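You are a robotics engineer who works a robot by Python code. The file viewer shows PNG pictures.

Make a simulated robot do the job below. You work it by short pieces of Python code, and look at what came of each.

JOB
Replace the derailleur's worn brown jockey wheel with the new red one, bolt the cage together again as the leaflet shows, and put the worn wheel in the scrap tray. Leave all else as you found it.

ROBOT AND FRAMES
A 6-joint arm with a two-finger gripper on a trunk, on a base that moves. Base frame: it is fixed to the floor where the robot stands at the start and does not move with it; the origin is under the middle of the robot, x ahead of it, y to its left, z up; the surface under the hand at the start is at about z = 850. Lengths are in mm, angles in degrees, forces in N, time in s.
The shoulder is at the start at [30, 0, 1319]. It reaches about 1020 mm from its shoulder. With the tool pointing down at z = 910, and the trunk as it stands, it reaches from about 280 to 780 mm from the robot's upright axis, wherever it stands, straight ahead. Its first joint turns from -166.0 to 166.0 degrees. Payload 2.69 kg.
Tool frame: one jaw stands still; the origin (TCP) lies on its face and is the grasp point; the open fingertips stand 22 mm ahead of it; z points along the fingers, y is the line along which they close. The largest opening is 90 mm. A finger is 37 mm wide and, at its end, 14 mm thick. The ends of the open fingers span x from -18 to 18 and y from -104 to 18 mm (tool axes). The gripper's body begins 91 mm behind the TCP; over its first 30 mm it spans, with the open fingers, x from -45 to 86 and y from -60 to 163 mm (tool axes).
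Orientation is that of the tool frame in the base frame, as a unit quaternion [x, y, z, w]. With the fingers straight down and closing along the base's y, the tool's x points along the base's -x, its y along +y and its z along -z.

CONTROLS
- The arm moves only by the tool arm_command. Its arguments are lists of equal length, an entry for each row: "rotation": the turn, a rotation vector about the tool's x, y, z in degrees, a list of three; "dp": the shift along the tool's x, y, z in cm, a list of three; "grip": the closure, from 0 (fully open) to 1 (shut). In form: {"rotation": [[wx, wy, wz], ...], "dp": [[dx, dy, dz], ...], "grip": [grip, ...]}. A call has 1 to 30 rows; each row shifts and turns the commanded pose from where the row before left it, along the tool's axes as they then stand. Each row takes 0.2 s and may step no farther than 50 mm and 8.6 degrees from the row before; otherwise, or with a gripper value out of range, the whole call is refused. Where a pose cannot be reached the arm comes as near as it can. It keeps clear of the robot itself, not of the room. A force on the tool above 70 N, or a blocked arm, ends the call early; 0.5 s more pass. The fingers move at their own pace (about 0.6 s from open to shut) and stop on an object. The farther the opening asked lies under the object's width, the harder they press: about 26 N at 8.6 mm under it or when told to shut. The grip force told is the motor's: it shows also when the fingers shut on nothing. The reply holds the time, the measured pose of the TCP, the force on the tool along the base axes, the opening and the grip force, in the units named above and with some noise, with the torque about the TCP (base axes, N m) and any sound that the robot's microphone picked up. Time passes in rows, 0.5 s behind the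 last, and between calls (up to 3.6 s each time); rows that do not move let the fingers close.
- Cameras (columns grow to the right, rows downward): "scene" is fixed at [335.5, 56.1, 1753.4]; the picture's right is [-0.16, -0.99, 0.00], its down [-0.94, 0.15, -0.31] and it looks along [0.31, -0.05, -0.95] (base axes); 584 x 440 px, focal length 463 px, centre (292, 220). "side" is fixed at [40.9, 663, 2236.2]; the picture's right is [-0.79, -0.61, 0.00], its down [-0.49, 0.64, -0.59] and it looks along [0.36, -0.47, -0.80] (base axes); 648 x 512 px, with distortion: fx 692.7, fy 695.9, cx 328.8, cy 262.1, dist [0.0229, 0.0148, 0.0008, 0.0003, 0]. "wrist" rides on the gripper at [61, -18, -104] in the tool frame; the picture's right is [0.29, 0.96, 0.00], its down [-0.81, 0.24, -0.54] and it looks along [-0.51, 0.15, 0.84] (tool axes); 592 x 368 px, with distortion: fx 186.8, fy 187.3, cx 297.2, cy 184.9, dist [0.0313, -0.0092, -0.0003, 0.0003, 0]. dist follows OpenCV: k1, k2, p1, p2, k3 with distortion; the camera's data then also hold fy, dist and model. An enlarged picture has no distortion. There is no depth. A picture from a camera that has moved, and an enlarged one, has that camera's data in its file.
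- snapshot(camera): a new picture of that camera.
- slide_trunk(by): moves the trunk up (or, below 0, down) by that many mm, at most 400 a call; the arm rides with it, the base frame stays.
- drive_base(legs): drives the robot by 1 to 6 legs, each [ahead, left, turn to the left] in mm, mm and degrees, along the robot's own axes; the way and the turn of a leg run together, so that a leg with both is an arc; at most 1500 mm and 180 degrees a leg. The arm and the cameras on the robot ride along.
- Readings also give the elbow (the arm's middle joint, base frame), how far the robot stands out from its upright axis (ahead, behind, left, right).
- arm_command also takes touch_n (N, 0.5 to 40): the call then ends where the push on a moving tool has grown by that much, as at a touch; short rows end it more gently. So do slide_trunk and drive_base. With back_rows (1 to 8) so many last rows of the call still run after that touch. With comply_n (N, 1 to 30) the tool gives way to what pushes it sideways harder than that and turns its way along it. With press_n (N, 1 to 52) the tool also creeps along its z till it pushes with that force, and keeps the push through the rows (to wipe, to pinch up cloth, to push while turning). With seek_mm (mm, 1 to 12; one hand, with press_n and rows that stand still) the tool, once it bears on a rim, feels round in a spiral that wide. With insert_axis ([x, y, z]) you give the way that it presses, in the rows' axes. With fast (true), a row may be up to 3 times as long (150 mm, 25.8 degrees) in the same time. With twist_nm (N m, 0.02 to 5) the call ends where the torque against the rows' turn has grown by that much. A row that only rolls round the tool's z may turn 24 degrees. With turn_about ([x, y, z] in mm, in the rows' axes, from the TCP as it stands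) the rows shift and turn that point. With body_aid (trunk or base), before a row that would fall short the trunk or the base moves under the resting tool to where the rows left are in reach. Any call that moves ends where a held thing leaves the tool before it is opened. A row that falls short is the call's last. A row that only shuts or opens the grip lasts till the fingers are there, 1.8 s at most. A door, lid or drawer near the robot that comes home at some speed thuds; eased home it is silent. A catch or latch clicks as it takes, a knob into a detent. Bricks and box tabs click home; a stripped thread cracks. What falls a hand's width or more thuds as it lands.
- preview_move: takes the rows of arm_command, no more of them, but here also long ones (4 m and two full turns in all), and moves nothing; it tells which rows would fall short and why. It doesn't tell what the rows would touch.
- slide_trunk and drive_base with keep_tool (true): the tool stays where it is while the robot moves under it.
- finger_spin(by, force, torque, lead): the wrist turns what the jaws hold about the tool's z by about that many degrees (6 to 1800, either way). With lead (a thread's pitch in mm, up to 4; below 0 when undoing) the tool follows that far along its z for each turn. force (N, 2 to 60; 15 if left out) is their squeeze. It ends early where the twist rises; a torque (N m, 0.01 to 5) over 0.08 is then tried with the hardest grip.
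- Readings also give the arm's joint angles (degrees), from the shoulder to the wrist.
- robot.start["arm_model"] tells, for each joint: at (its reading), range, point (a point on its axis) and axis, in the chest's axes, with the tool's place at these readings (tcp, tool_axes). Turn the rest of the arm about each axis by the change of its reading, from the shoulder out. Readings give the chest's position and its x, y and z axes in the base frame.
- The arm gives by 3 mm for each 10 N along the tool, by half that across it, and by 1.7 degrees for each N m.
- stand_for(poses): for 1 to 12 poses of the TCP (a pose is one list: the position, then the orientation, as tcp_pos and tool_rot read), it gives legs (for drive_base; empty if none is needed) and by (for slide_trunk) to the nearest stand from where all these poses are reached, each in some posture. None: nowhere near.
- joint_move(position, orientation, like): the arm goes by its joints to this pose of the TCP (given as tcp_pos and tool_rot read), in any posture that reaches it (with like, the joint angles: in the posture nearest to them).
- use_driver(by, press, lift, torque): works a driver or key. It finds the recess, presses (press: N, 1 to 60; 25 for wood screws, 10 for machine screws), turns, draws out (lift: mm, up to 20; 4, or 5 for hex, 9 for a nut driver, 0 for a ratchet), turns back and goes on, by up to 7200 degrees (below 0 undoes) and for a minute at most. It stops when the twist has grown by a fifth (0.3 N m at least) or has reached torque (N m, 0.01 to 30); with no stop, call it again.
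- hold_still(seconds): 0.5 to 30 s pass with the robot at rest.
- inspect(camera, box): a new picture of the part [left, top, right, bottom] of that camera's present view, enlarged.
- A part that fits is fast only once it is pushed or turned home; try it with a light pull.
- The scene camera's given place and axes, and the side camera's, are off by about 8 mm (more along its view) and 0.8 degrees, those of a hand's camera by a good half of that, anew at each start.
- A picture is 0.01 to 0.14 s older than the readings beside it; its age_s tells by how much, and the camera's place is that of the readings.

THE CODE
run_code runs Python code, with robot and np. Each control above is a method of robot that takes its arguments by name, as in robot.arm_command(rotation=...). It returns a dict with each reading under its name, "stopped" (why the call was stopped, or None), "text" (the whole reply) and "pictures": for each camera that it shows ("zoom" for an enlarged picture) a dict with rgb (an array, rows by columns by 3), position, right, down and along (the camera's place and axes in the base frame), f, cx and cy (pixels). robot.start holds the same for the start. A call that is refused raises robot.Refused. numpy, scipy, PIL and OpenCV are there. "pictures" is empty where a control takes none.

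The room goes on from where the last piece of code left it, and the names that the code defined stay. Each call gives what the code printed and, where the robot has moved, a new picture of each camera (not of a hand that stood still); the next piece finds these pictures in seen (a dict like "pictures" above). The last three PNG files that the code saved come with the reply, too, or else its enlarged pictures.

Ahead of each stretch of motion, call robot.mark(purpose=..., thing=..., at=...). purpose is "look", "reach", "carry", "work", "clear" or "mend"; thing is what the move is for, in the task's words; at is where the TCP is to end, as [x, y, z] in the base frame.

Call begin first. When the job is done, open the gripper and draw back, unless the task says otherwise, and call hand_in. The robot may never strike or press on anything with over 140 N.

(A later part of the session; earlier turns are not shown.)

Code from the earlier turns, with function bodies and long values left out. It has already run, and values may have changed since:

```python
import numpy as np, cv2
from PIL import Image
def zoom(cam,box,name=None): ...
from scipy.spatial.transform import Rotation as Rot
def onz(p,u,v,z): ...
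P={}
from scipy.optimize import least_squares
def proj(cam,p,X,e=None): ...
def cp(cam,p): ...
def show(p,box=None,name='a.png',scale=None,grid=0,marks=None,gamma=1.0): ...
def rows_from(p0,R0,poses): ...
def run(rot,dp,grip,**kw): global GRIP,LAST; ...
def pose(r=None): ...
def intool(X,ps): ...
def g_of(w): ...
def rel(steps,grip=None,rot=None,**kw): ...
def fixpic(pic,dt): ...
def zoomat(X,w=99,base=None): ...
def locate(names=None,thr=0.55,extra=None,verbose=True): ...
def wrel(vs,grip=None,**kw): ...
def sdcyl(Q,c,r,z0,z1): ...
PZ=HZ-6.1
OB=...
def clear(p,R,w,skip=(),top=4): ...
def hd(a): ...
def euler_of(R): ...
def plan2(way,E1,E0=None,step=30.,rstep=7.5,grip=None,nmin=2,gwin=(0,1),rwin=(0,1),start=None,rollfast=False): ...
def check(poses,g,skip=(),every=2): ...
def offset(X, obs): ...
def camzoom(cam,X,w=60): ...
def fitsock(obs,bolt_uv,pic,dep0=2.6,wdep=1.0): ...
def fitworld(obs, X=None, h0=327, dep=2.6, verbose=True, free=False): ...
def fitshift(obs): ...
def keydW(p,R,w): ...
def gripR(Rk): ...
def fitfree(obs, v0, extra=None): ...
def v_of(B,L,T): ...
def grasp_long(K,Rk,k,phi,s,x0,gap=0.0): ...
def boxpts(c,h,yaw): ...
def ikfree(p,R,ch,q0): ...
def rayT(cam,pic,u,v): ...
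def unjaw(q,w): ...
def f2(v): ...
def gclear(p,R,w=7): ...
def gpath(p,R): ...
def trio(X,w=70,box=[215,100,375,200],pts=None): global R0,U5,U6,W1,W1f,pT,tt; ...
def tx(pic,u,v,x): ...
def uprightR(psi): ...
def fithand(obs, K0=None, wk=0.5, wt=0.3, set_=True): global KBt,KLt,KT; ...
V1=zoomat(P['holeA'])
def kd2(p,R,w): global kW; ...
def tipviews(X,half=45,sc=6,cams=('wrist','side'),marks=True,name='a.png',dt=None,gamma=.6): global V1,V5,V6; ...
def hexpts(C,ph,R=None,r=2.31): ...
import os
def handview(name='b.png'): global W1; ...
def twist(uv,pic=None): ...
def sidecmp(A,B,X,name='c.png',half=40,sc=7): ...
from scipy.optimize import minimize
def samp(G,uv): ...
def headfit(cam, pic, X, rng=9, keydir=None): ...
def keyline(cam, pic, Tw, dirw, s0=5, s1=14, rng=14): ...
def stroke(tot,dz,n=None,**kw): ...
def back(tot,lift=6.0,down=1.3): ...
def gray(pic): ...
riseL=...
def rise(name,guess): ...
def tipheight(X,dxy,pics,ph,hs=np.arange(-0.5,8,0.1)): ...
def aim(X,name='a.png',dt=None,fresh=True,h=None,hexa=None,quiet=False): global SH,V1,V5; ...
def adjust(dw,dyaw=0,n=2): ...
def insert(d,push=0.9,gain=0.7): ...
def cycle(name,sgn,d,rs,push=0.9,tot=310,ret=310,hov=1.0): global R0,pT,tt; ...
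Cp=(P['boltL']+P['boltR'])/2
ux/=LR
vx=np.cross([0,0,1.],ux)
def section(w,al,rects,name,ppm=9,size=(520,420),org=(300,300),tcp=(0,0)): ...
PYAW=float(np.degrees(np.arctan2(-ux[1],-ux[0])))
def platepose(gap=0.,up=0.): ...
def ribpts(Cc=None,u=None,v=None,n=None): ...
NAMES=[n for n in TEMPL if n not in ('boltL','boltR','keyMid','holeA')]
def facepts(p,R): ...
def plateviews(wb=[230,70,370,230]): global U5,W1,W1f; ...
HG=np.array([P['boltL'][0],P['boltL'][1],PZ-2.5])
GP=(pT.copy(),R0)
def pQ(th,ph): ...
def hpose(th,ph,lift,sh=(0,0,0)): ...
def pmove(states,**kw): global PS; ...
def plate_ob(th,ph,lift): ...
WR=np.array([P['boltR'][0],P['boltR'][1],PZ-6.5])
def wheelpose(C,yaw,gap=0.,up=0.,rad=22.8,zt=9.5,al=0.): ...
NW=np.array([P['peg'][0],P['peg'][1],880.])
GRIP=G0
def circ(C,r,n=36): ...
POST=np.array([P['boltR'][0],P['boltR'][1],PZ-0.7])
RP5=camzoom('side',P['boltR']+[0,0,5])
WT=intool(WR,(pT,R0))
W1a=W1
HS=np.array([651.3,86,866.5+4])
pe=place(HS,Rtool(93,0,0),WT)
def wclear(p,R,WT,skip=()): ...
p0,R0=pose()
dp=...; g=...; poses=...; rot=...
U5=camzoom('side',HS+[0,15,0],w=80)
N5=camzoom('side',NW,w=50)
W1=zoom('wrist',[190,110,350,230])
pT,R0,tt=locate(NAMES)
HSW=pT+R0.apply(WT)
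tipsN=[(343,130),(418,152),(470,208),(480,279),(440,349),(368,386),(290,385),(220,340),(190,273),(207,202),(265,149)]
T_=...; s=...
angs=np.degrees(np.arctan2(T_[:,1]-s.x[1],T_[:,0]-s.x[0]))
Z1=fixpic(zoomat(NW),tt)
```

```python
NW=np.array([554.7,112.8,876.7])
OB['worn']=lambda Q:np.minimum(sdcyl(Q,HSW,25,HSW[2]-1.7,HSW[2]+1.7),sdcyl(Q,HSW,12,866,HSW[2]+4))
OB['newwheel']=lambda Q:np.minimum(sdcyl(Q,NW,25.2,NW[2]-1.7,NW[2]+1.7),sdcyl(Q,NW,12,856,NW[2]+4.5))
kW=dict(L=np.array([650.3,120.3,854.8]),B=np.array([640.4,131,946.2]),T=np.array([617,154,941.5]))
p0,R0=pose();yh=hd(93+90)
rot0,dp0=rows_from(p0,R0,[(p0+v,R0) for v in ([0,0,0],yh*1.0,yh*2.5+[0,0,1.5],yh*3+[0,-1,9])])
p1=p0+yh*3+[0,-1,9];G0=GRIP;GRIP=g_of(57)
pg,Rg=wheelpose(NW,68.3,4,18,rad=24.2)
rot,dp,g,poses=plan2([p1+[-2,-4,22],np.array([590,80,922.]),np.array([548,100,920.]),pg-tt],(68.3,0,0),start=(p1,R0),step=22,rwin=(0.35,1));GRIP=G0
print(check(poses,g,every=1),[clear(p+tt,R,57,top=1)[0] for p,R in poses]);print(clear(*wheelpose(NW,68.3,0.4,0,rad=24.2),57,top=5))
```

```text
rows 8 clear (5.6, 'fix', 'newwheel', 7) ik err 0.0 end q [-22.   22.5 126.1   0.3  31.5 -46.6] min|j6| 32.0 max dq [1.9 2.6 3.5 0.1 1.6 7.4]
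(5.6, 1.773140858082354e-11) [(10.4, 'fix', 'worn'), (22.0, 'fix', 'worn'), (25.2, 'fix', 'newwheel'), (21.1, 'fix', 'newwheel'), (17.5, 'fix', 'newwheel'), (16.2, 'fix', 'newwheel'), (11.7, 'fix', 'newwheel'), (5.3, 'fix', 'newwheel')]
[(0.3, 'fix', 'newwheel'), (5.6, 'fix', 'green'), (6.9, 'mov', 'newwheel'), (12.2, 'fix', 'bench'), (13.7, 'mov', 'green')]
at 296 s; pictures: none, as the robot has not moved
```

```python
robot.mark(purpose='clear',thing='worn brown jockey wheel',at=[float(v) for v in p1])
r=run(rot0,dp0,[g_of(57)]*4)
if not r['stopped']:
    robot.mark(purpose='reach',thing='new red jockey wheel',at=[float(v) for v in wheelpose(NW,68.3,rad=24.2)[0]])
    r=run(rot,dp,g)
NAMES=[n for n in NAMES if n!='holeB']
pT,R0,tt=locate(NAMES);print(pT,euler_of(R0),'want',pg)
W1=zoom('wrist',[170,90,350,230]);W1f=fixpic(W1,tt)
show(W1,None,'a.png',scale=2,gamma=.7,grid=20,marks=[(proj('wrist',W1f,circ(NW+[0,0,1.3],25.2)),(0,255,0)),(proj('wrist',W1f,np.vstack([circ(NW+[0,0,4.5],8),circ(NW+[0,0,4.5],12)])),(0,255,255))])
```

```text
t 297.6 tcp [624.2, 80.8, 890.2] yaw 92.9 lean [-0.24, -0.25] F [0.6, 1.3, 0.3] M [-0.01, 0.0, 0.04] w 56.1 gf 0.1 j7 -78.5 stop: None
    ["joints allow a turn about the tool's z of: [250.0, -90.0]"]
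t 299.9 tcp [530.2, 121.9, 905.7] yaw 68.4 lean [0.19, 0.13] F [-0.9, 0.3, 0.0] M [0.02, 0.01, -0.01] w 56.1 gf 0.1 j7 -45.9 stop: None
    ["joints allow a turn about the tool's z of: [220.0, -120.0]"]
fix [-0.5  1.  -1. ] [('g2', 0.57), ('g1', 0.58), ('g3', 0.63)] [1.1 1.  0.7]
[529.2 122.9 905.6] [68.3  0.  -0.1] want [529.1 123.  904.2]
at 300 s; pictures: scene, wrist, side, a.png
```

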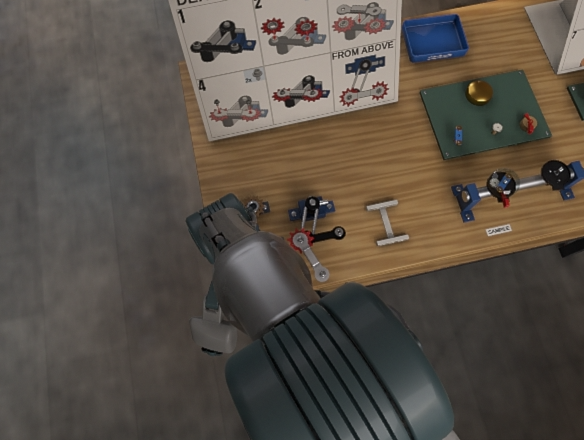

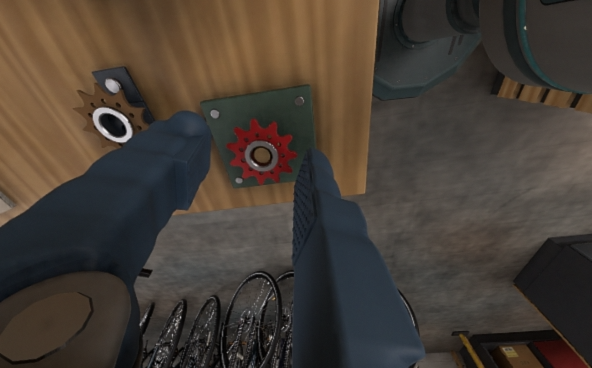

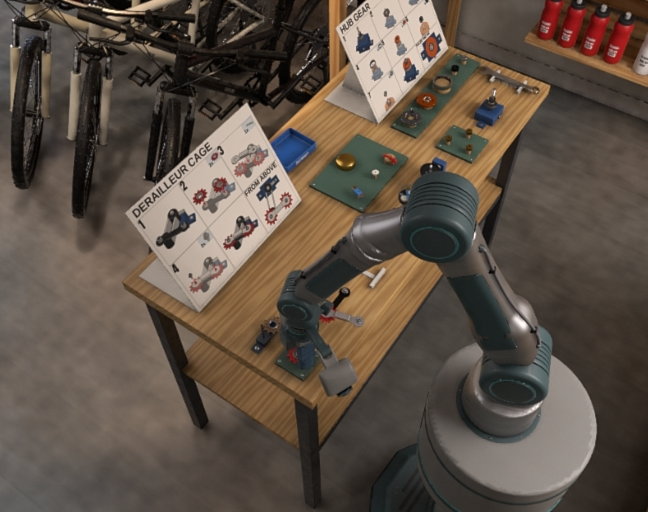

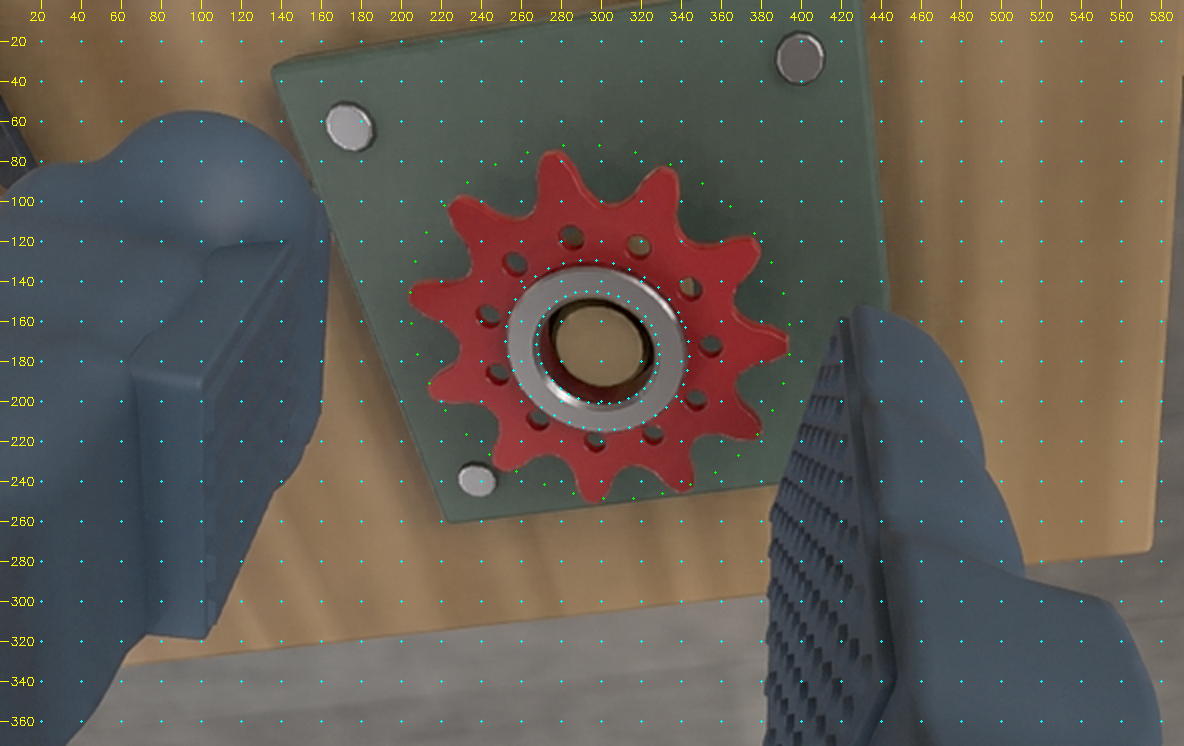

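```python
NW=np.array([554.9,113.2,877.0])
pg,Rg=wheelpose(NW,68.3,0.9,0,rad=24.3)
rot,dp,g,poses=plan2([np.array([pT[0]+.8,pT[1]-.3,pg[2]+6])-tt,pg-tt],(68.3,0,0),step=5)
r=run(rot,dp,g,touch_n=4)
pT,R0,tt=locate(NAMES);print(pT,euler_of(R0),'want',pg,'wheel in tool',intool(NW,(pT,R0)))
if not r['stopped']:
    r=rel([[0,0,0]]*4,grip=g_of(44.5))
    pT,R0,tt=locate(NAMES);print(pT,euler_of(R0),'wheel in tool',intool(NW,(pT,R0)))
W1=zoom('wrist',[190,110,350,230]);W1n=W1
Image.fromarray(np.hstack([cv2.resize((255*(q['rgb'][30:320,120:430]/255.)**.7).astype(np.uint8),None,fx=2,fy=2,interpolation=cv2.INTER_CUBIC) for q in (W1a,W1)])).save('a.png')
```

```text
t 301.3 tcp [532.6, 120.8, 887.7] yaw 68.4 lean [0.03, 0.16] F [-0.2, -0.2, 0.6] M [0.03, -0.01, 0.01] w 56.1 gf 0.0 j7 -46.3 stop: None
    ["joints allow a turn about the tool's z of: [220.0, -120.0]"]
fix [-0.4  0.9 -1. ] [('g2', 0.58), ('g3', 0.63)] [1.2 1.1]
[532.8 122.1 886.3] [68.4 -0.  -0.2] want [532.1 122.3 886.5] wheel in tool [  0.2 -23.8   9.3]
t 302.4 tcp [532.3, 120.6, 887.4] yaw 68.4 lean [0.09, 0.06] F [0.6, 0.1, 1.2] M [0.0, -0.02, 0.01] w 48.6 gf 12.5 j7 -46.2 stop: None
    ['mean force: [0.27, 0.16, -0.08]', "joints allow a turn about the tool's z of: [220.0, -120.0]"]
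fix [-0.2  0.7  0.1] [('g3', 0.62)] [0.]
[532.8 121.8 887.1] [68.4 -0.  -0. ] wheel in tool [ -0.2 -23.7  10.1]
at 302 s; pictures: scene, wrist, side, a.png
```

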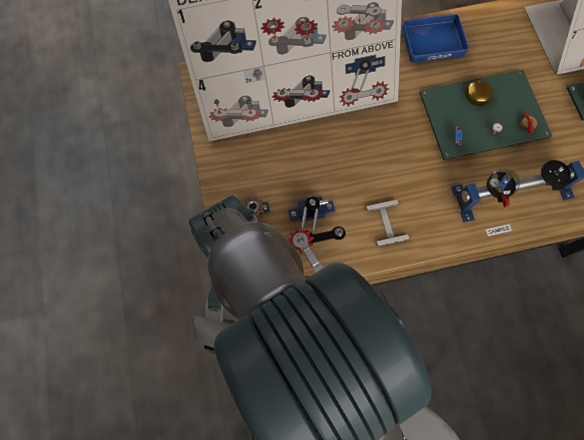

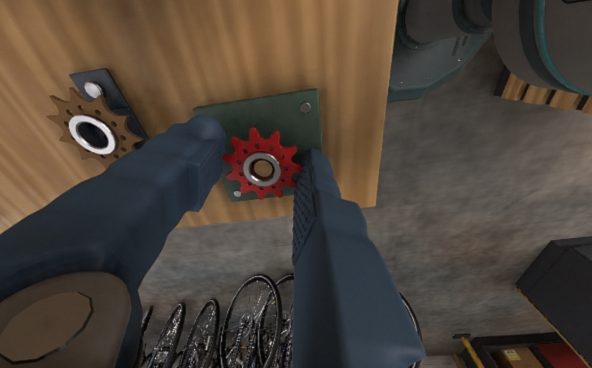

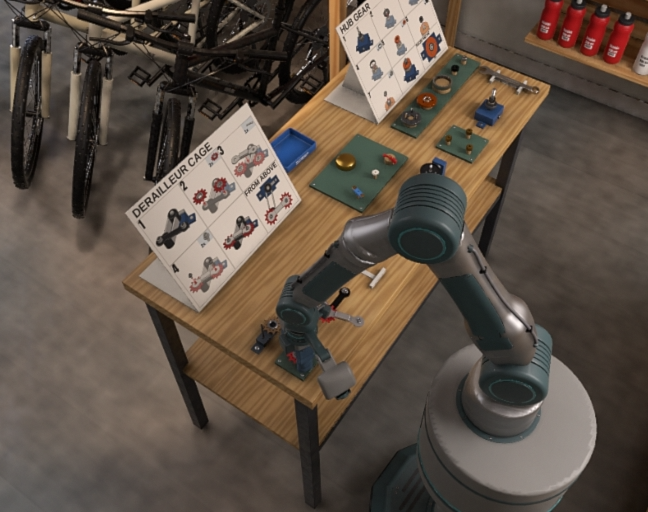

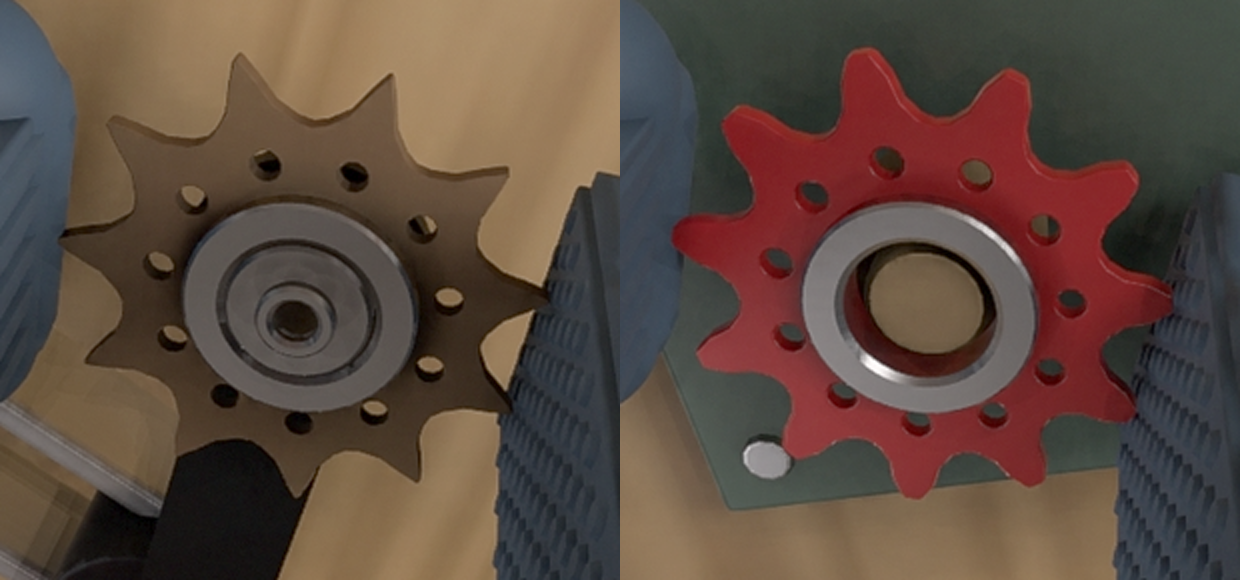

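```python
OB.pop('newwheel');OB['peg']=lambda Q:sdcyl(Q,NW,6.2,856,879.5)
NAMES=[n for n in NAMES if n!='peg']
p0,R0=pose();pe=np.array([536.2,-70.8,922.1])
robot.mark(purpose='carry',thing='new red jockey wheel onto the post',at=[float(v) for v in pe])
rot0,dp0=rows_from(p0,R0,[(p0+[0,0,z],R0) for z in (2.5,7)])
p1=p0+[0,0,7]
rot,dp,g,poses=plan2([p1+[0,-3,22],np.array([533,85,950.]),np.array([534,10,966.]),np.array([536,-58,953.]),pe-tt+[0,0,13]],(98.2,0,0),start=(p1,R0),step=27,rwin=(0.1,0.9))
print(check(poses,g,every=1),[wclear(p+tt,R,WT) for p,R in poses])
r=run(rot0+rot,dp0+dp,[GRIP]*(len(rot)+2))
pT,R0,tt=locate(NAMES);print(pT,euler_of(R0),'wheel',pT+R0.apply(WT)-WR)
def wheelviews():
    global W1,W1f,U5,V1
    C=pT+R0.apply(WT)
    V1=fixpic(zoomat(POST+[0,0,6]),tt);U5=camzoom('side',P['boltR']+[0,0,5]);ims=[]
    for cam,pic in (('wrist',V1),('side',U5)):
        u,v=np.round(proj(cam,pic,C+[0,0,2])).astype(int);hf=120 if cam=='wrist' else 60
        show(pic,[u-hf,v-hf,u+hf,v+hf],'tmp.png',scale=3 if cam=='wrist' else 6,grid=20,gamma=.6,marks=[(proj(cam,pic,np.vstack([circ(POST,2.75,18),circ(POST-[0,0,1.8],7.5)])),(0,255,255)),(proj(cam,pic,np.vstack([circ(C+[0,0,4],12),circ(C+[0,0,4],8.3)])),(0,255,0))])
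        im=np.array(Image.open('tmp.png'));pad=np.zeros((720,720,3),np.uint8);pad[:im.shape[0],:im.shape[1]]=im;ims.append(pad)
    os.remove('tmp.png');Image.fromarray(np.hstack(ims)).save('a.png')
wheelviews()
```

```text
rows 12 clear (11.7, 'fix', 'inner', 11) ik err 0.0 end q [   5.2   16.7  128.9    0.2   34.6 -103.5] min|j6| 32.0 max dq [3.5 2.3 0.6 0.  2.1 7.3]
(11.7, 1.2383255697587835e-11) [(15.0, 'peg'), (29.3, 'peg'), (41.0, 'wheelL'), (33.5, 'wheelL'), (29.4, 'plate'), (27.4, 'headL'), (27.5, 'headL'), (26.2, 'headL'), (26.6, 'headL'), (23.6, 'postR'), (15.5, 'postR'), (5.4, 'postR')]
t 306.2 tcp [534.7, -73.3, 935.0] yaw 98.1 lean [-0.01, 0.16] F [0.6, -0.8, -1.0] M [0.01, 0.05, 0.0] w 48.6 gf 12.4 j7 -103.0 stop: None
    ["joints allow a turn about the tool's z of: [270.0, -70.0]"]
fix [-0.7  0.8 -0.4] [('blueR', 0.76), ('g2', 0.82), ('g1', 0.7), ('g3', 0.65)] [0.1 0.2 0.6 0.8]
[536.4 -72.1 934.6] [98.1 -0.  -0.1] wheel [ 0.2 -1.4 12.5]
at 306 s; pictures: scene, wrist, side, a.png
```

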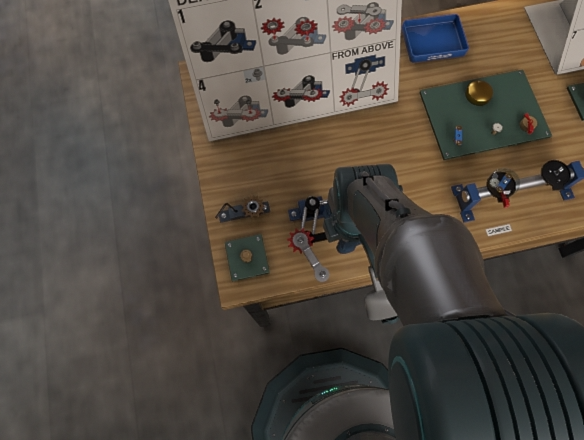

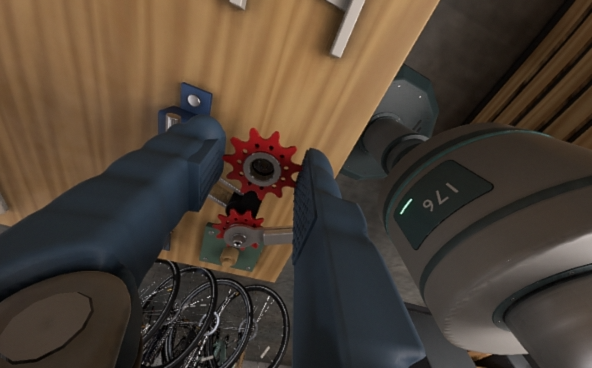

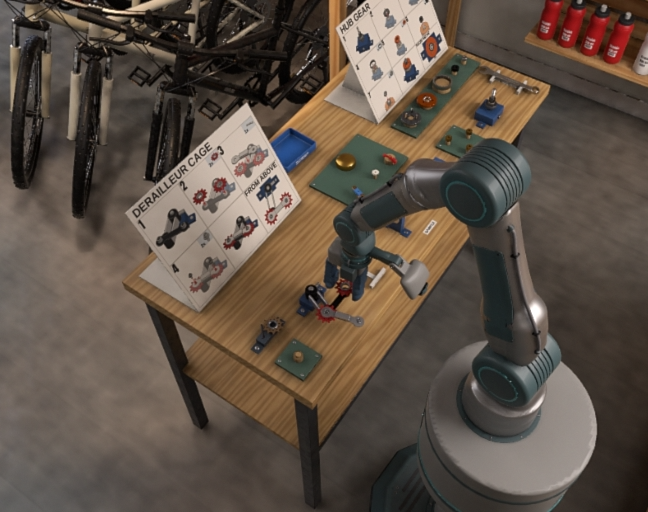

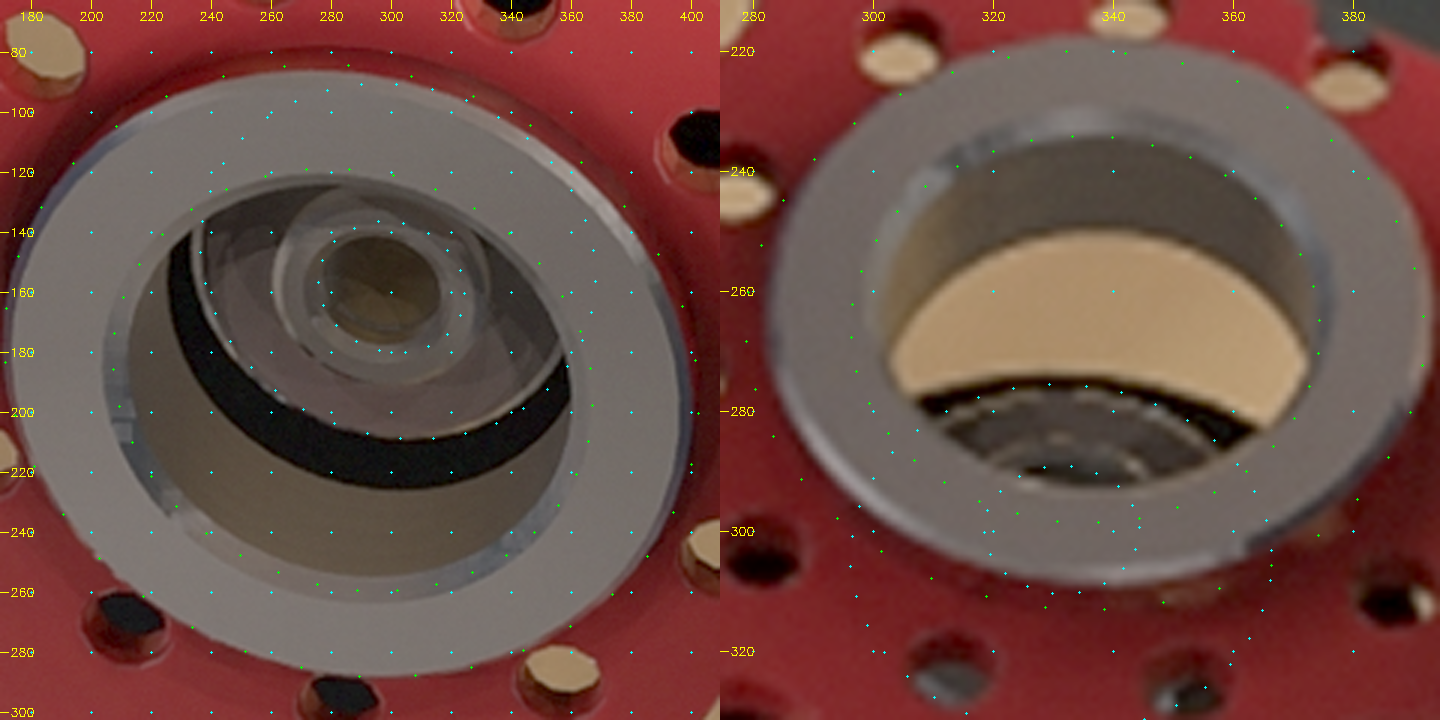

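```python
PT=POST-[0,0,1.8]
def ringfit(cam,pic,C,radii,rng=8,sect=None,step=1.0):
    G=gray(pic);A=np.arange(0,360,5.)
    if sect is not None: A=A[((A-sect[0])%360)<sect[1]]
    U=[np.array([[proj(cam,pic,C+hd(a)*r) for r in rr] for a in A]) for rr in radii]
    def sc(s): return sum((np.abs(np.diff(samp(G,u+s),axis=1)).mean(0)**2).sum() for u in U)
    best=max(((sc(np.array([a,b])),a,b) for a in np.arange(-rng,rng+.1,step) for b in np.arange(-rng,rng+.1,step)))
    s=minimize(lambda s:-sc(s)*1e3,[best[1],best[2]],method='Nelder-Mead',options=dict(xatol=.05,initial_simplex=np.array([[0,0],[.6,0],[0,.6]])+best[1:])).x
    return proj(cam,pic,C)+s
RR=[np.arange(7.9,8.9,.12),np.arange(11.3,12.5,.12)]
ref5=ringfit('side',RP5,PT,[np.arange(6.9,7.7,.1),np.arange(3.6,4.3,.1)][:1]);ref5h=ringfit('side',RP5,PT,RR);print(ref5,ref5h,proj('side',RP5,PT))
C=pT+R0.apply(WT)+[0,0,4]
a=ringfit('wrist',V1,C,RR);b=ringfit('side',U5,C,RR);c=ringfit('wrist',V1,POST,[np.arange(2.0,4.3,.1)],rng=5);print(a,b,c,proj('wrist',V1,POST))
d,res=offset(PT,[('wrist',V1,proj('wrist',V1,PT)+c-proj('wrist',V1,POST),a,0.6),('side',U5,ref5h,b,1)]);print(d,res)
```

```text
[330.8 306.1] [332.  306.4] [331.4 304.6]
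[285.2 194.8] [337.2 261.2] [296.2 159.5] [300.1 158.5]
[ 0.2 -2.2 14.2] [-0.9  0.   1.1  0.4]
at 306 s; pictures: none, as the robot has not moved
```

```python
d,res=offset(PT,[('wrist',V1,proj('wrist',V1,PT)+[-2,0.7],proj('wrist',V1,C)+[-0.7,0.7],0.6),('side',U5,np.array([331.1,306.6]),(338,262),1)]);print(d,res)
r=wrel([[-d[0]*.5,-d[1]*.5,-1.5],[-d[0]*.3,-d[1]*.3,-(d[2]-10.3)+1.5]])
pT,R0,tt=locate(NAMES);print(pT,euler_of(R0),'wheel',pT+R0.apply(WT)-WR)
wheelviews()
```

```text
[ 0.2 -2.4 13.9] [ 0. -0. -0. -0.]
t 306.9 tcp [533.7, -69.8, 929.9] yaw 98.1 lean [-0.01, 0.16] F [-0.1, -0.4, -1.2] M [0.01, 0.01, -0.01] w 48.6 gf 13.1 j7 -102.7 stop: None
    ["joints allow a turn about the tool's z of: [270.0, -70.0]"]
fix [0.1 1.  0.6] [('blueR', 0.78), ('g2', 0.83), ('g1', 0.68), ('g3', 0.71)] [0.2 1.2 1.2 1.1]
[535.1 -69.6 931.2] [98.1 -0.1  0. ] wheel [-1.   1.1  9.1]
at 307 s; pictures: scene, wrist, side, a.png
```

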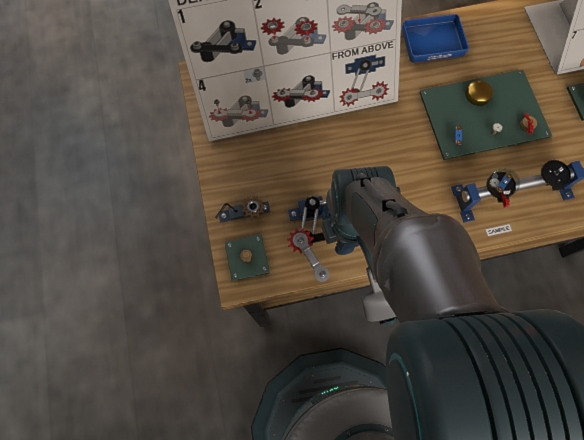

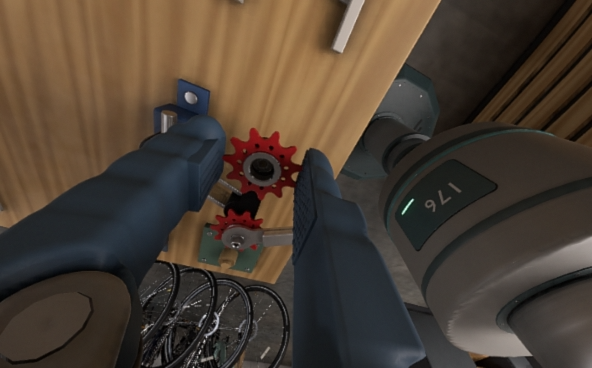

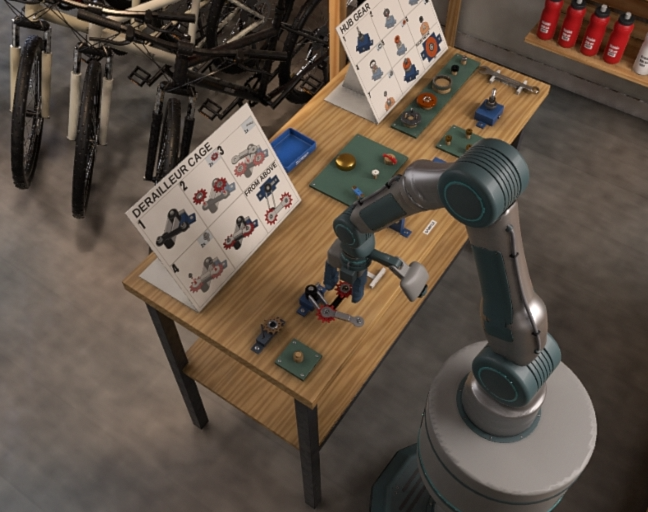

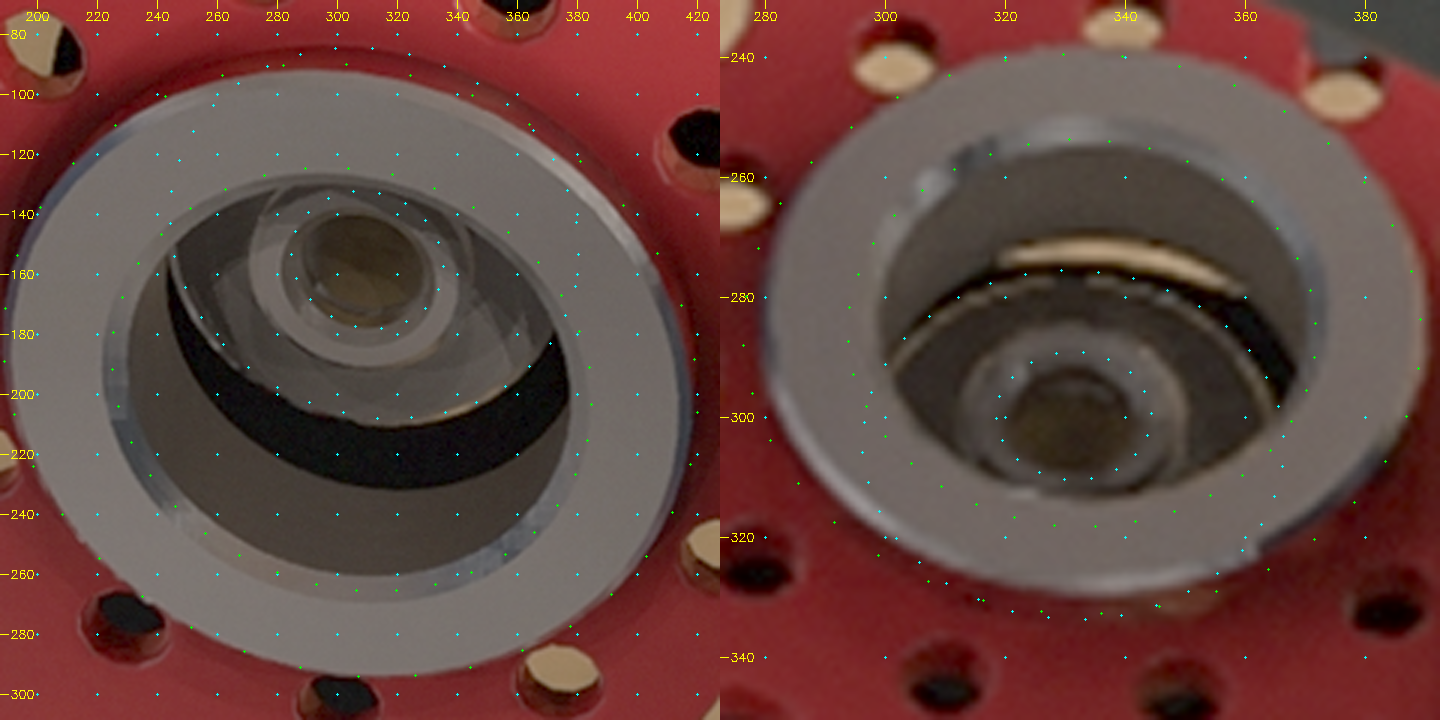

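```python
C=pT+R0.apply(WT)+[0,0,4]
d,res=offset(PT,[('wrist',V1,proj('wrist',V1,PT)+[-3,2],proj('wrist',V1,C)+[-0.7,0.7],0.6),('side',U5,np.array([331.1,306.6]),(335,284),1)]);print(d,res)
r=wrel([[-d[0]*.7,-d[1]*.7,-0.3],[0,0,-1.2],[0,0,-1.2],[0,0,-1.3],[0,0,-1.5],[0,0,0],[0,0,0]],touch_n=4)
pT,R0,tt=locate(NAMES);print(pT,euler_of(R0),'wheel',pT+R0.apply(WT)-WR)
wheelviews()
```

```text
[-1.1  0.3  9.9] [-0.1  0.   0.1  0. ]
t 308.5 tcp [534.1, -69.9, 925.8] yaw 98.1 lean [0.06, 0.25] F [-0.4, -0.1, -0.9] M [-0.04, 0.0, -0.01] w 48.6 gf 13.4 j7 -102.7 stop: None
    ['mean force: [0.18, 0.27, -0.52]', "joints allow a turn about the tool's z of: [270.0, -70.0]"]
fix [-0.8  1.4 -0.6] [('blueR', 0.76), ('g2', 0.8), ('g1', 0.69)] [0.9 1.9 0.2]
[536.2 -69.6 924.6] [98.1 -0.  -0.2] wheel [0.1 1.2 2.6]
at 309 s; pictures: scene, wrist, side, a.png
```

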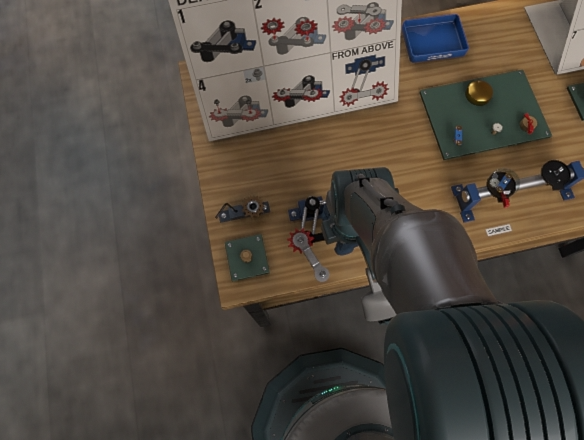

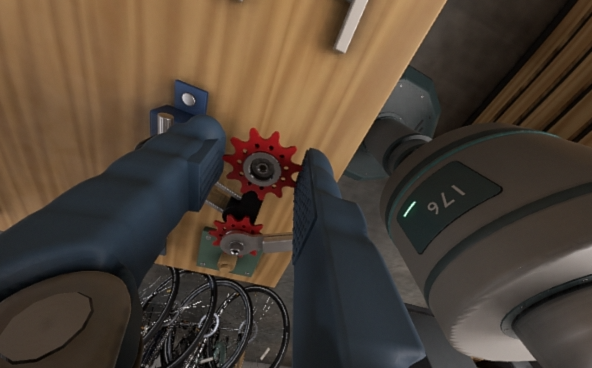

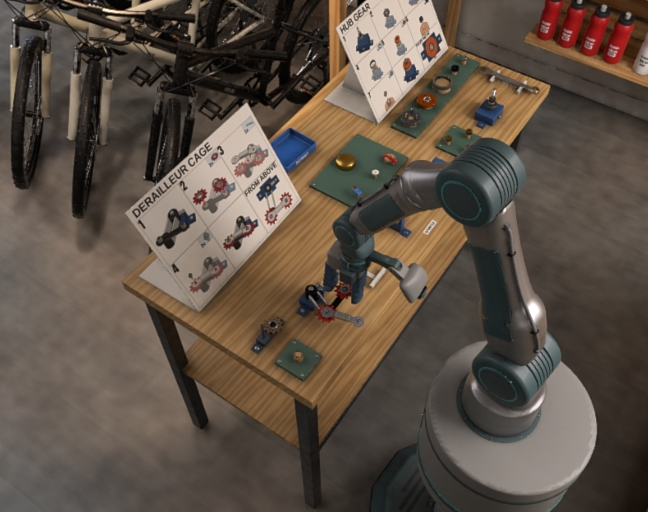

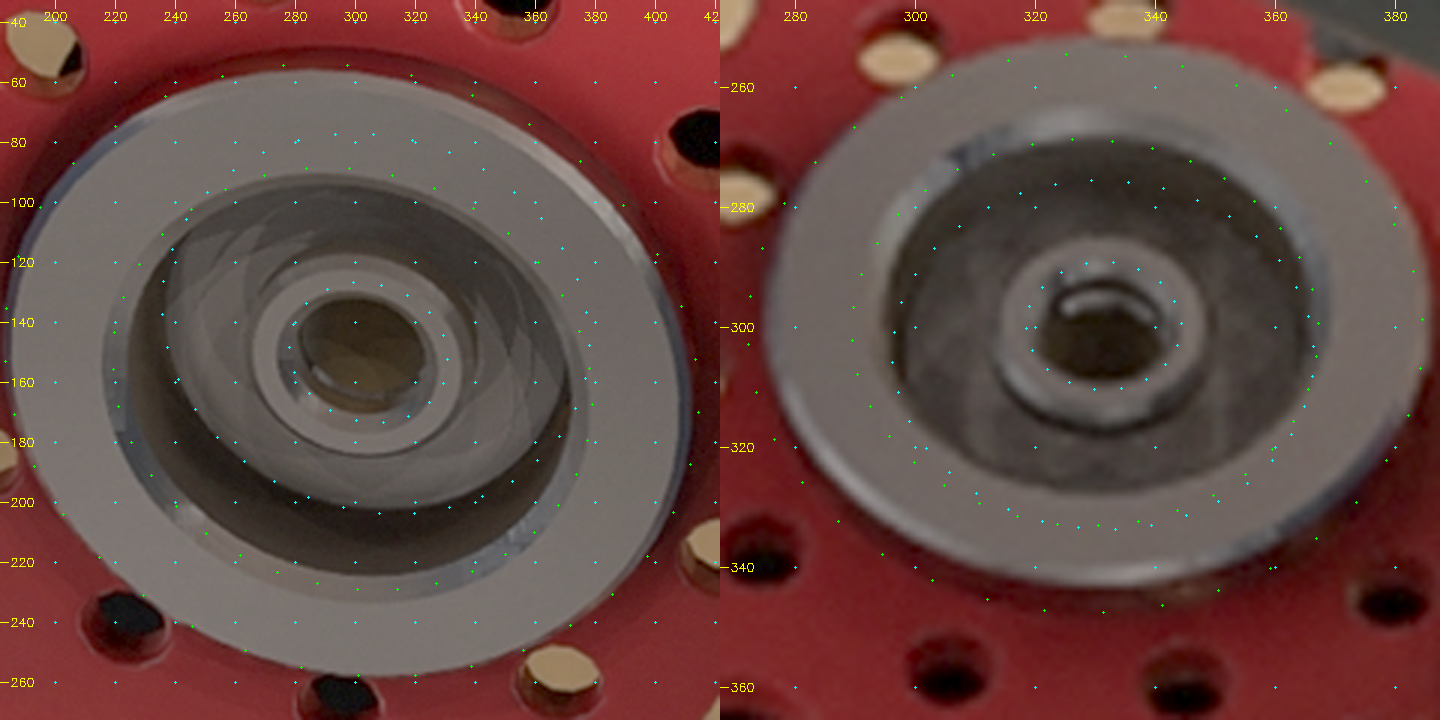

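```python
r=wrel([[0,-0.2,-1.5],[0,0,-1.3],[0,0,-1.0],[0,0,-0.6],[0,0,-0.5],[0,0,0],[0,0,0]],touch_n=5)
pT,R0,tt=locate(NAMES);print(pT,euler_of(R0),'wheel',pT+R0.apply(WT)-WR)
U5=camzoom('side',P['boltR']+[0,0,5]);print(ringfit('side',U5,PT,RR),ref5h)
sidecmp(RP5,U5,POST-[0,0,4],name='a.png',half=65,sc=5)
```

```text
t 310.1 tcp [535.8, -70.9, 922.3] yaw 98.0 lean [0.08, 0.09] F [-0.1, -3.1, 1.3] M [-0.03, -0.02, -0.09] w 48.6 gf 13.0 j7 -102.5 stop: None
    ['mean force: [-0.4, -2.49, 0.81]', "joints allow a turn about the tool's z of: [270.0, -70.0]"]
fix [-0.3  0.8 -0.9] [('blueR', 0.74), ('g2', 0.78), ('g1', 0.68)] [0.4 1.6 0.5]
[536.1 -69.4 920.9] [97.9 -0.1 -0. ] wheel [-0.   1.3 -1.1]
[329.6 306.2] [332.  306.4]
at 310 s; pictures: scene, wrist, side, a.png
```

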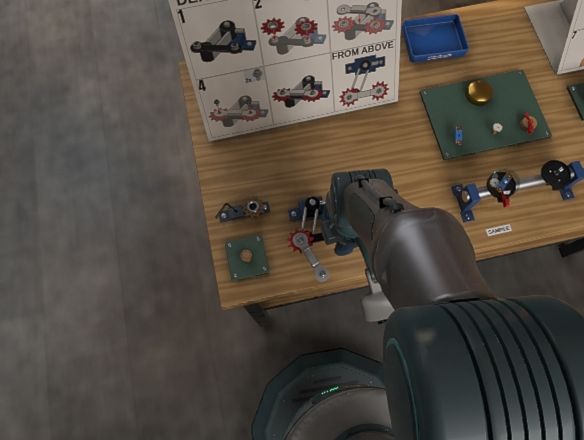

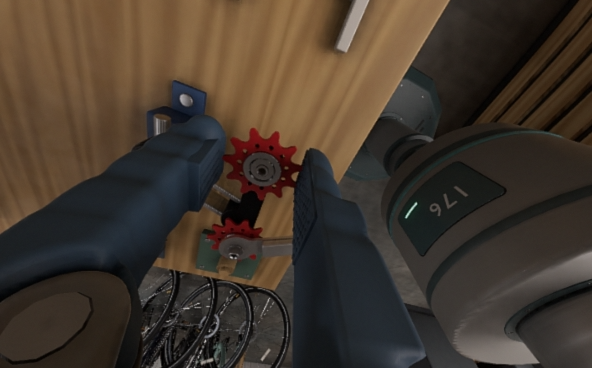

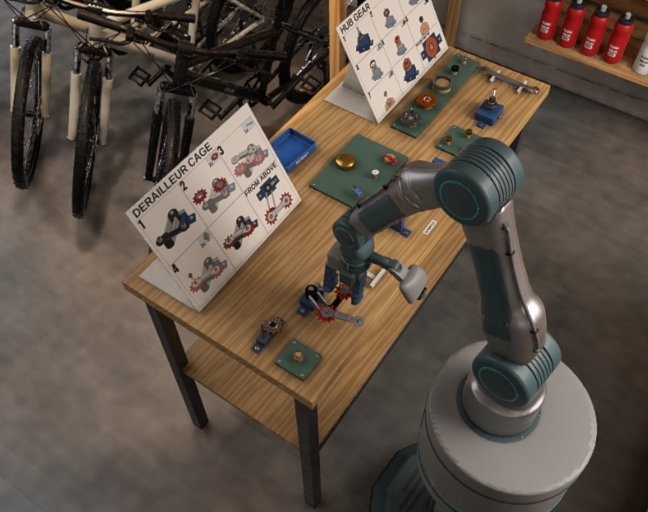

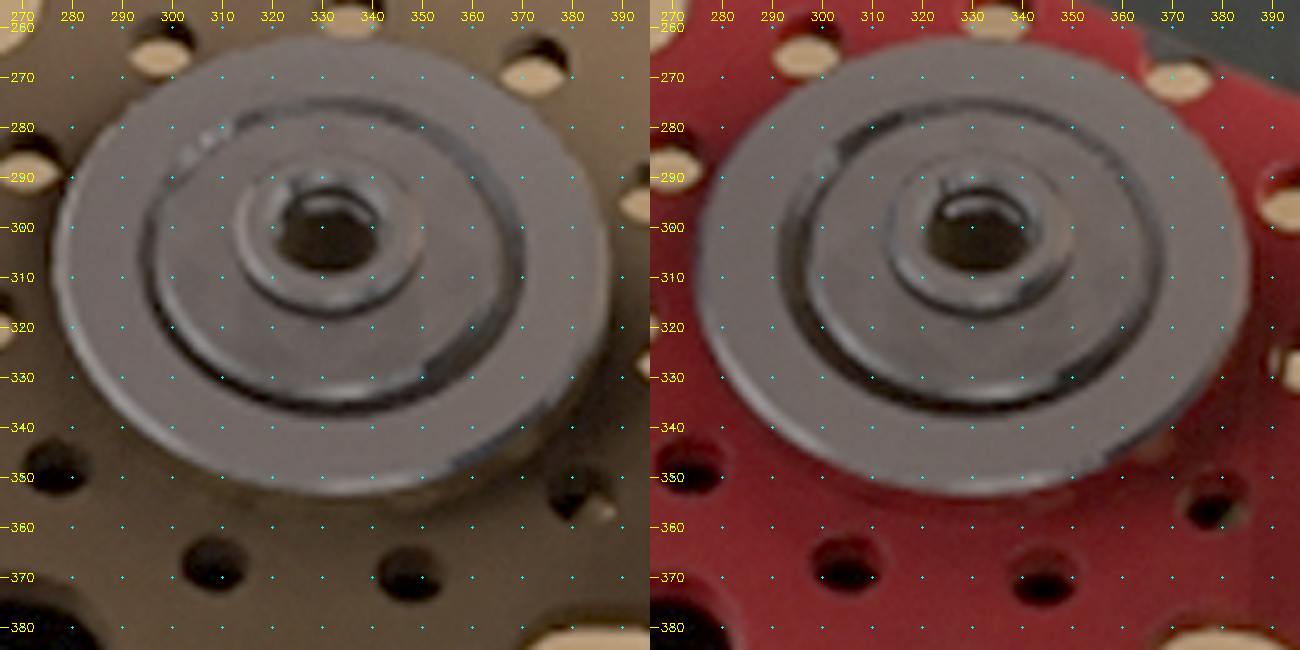

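```python
def plateW(v,X):
    # v: th, ph, roll, shift xyz ; X: points of the seated plate
    Q=pQ(v[0],v[1])*Rot.from_rotvec(ux*v[2],degrees=True)
    return HG+Q.apply(np.atleast_2d(X)-HG)+np.array(v[3:6])
RB=np.array([P['boltR'][0],P['boltR'][1],PZ]);LB=np.array([P['boltL'][0],P['boltL'][1],PZ])
def platepts():
    rib=[Cp+ux*a+vx*b+[0,0,5] for a in np.linspace(-16.3,16.3,9) for b in (-6.2,6.2)]
    return np.vstack([rib,circ(RB,14,24),circ(LB,14,24),circ(RB+[0,0,6.1],3.9,12)])
v0=[-6.5,-70,0,0,0,1.0]
Cs=plateW(v0,Cp)[0]
S5=camzoom('side',Cs,w=60);S6=camzoom('scene',Cs,w=70)
show(S5,[40,110,620,420],'a.png',scale=2,gamma=.7,grid=20,marks=[(proj('side',S5,plateW(v0,platepts())),(0,255,0))])
show(S6,[100,0,480,440],'b.png',scale=2,gamma=.7,grid=20,marks=[(proj('scene',S6,plateW(v0,platepts())),(0,255,0))])
```

```text
at 310 s; pictures: a.png, b.png
```

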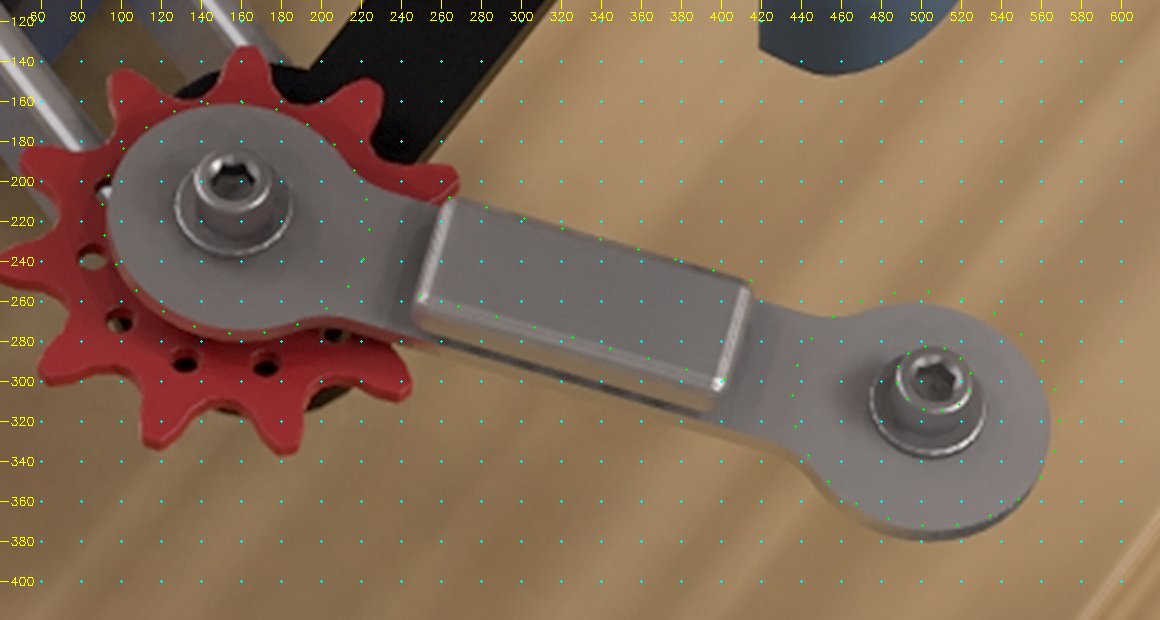

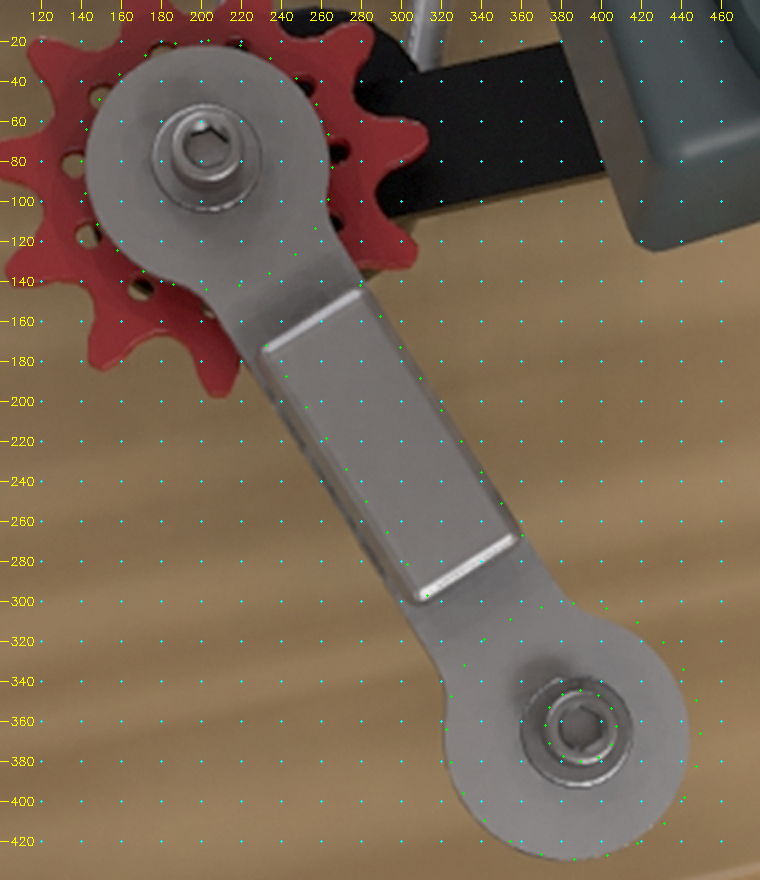

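```python
obs=[('side',S5,RB,(498.5,317.7)),('side',S5,LB,(159.5,218)),('scene',S6,RB,(382.7,369)),('scene',S6,LB,(203,81.5))]
sh5=np.array([156,197.])-proj('side',S5,P['boltL']+[0,0,riseL]);sh6=np.array([203,72.])-proj('scene',S6,P['boltL']+[0,0,riseL]);print(sh5,sh6)
def f(v): return np.r_[np.concatenate([proj(c,p,plateW(v,X)[0])+(sh5 if c=='side' else sh6)-np.array(uv) for c,p,X,uv in obs]),v[2]*2,(v[5]-1.0)*4]
s=least_squares(f,v0);vP=s.x;print(vP,s.fun)
OB['plate']=plate_ob(vP[0],vP[1],vP[5]);OB['wheelR']=lambda Q:sdcyl(Q,P['boltR'],25.2,PZ-8.5,PZ-5)
def gpose(v,gap=0,up=0):
    Q=pQ(v[0],v[1])*Rot.from_rotvec(ux*v[2],degrees=True)
    return plateW(v,GP[0]+hd(PYAW+90)*gap+[0,0,up])[0],Q*GP[1]
pg,Rg=gpose(vP,2.5,13);Eg=euler_of(Rg);print(pg,Eg,clear(*gpose(vP,2.5,-0.5),22,top=6),clear(*gpose(vP,0.5,-0.5),14,top=6))
p0,R0=pose();yh=hd(98+90)
rot0,dp0=rows_from(p0,R0,[(p0+v,R0) for v in ([0,0,0],yh*1.0+[0,-.5,0],yh*2.5+[0,-.5,1.5],yh*3+[0,0,10])])
p1=p0+yh*3+[0,0,10];G0=GRIP;GRIP=g_of(56)
rot,dp,g,poses=plan2([p1+[-2,2,20],np.array([522,-35,962.]),pg-tt+[0,-3,8],pg-tt],Eg,start=(p1,R0),step=20,rwin=(0.15,0.95),grip=g_of(22),gwin=(0.2,0.75));GRIP=G0
print(check(poses,g,every=1),[clear(p+tt,R,90*(1-gg),top=1)[0] for (p,R),gg in zip(poses,g)])
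```

```text
[ 0.2 -3. ] [ 0.1 -0.4]
[ -7.7 -70.6   0.   -0.1   0.2   0.9] [ 2.3  0.8 -1.8 -1.4 -0.4 -0.8 -0.4  0.8  0.  -0.4]
[515.7  -3.5 944.5] [25.7 20.1 -8. ] [(-0.1, 'fix', 'wheelL'), (0.0, 'mov', 'wheelL'), (1.2, 'mov', 'inner'), (1.8, 'fix', 'plate'), (2.2, 'mov', 'wheelR'), (5.2, 'mov', 'plate')] [(-0.4, 'mov', 'wheelL'), (-0.1, 'fix', 'wheelL'), (-0.0, 'fix', 'plate'), (0.9, 'mov', 'plate'), (5.2, 'mov', 'inner'), (7.3, 'mov', 'wheelR')]
rows 16 clear (2.1, 'fix', 'wheelR', 0) ik err 0.0 end q [  8.1  16.3 131.2  32.7  42.  -58.7] min|j6| 34.0 max dq [0.7 0.7 1.2 3.7 2.5 5.4]
(2.1, 2.7446412100659954e-12) [(1.5, 'fix', 'wheelR'), (6.6, 'fix', 'wheelR'), (12.0, 'fix', 'wheelR'), (16.4, 'fix', 'wheelR'), (19.7, 'fix', 'wheelR'), (21.8, 'mov', 'wheelR'), (20.0, 'mov', 'postR'), (18.0, 'mov', 'postR'), (17.9, 'mov', 'postR'), (19.4, 'mov', 'postR'), (20.0, 'fix', 'plate'), (18.0, 'fix', 'plate'), (15.7, 'fix', 'plate'), (13.5, 'fix', 'plate'), (10.3, 'fix', 'plate'), (7.3, 'fix', 'plate')]
at 310 s; pictures: none, as the robot has not moved
```

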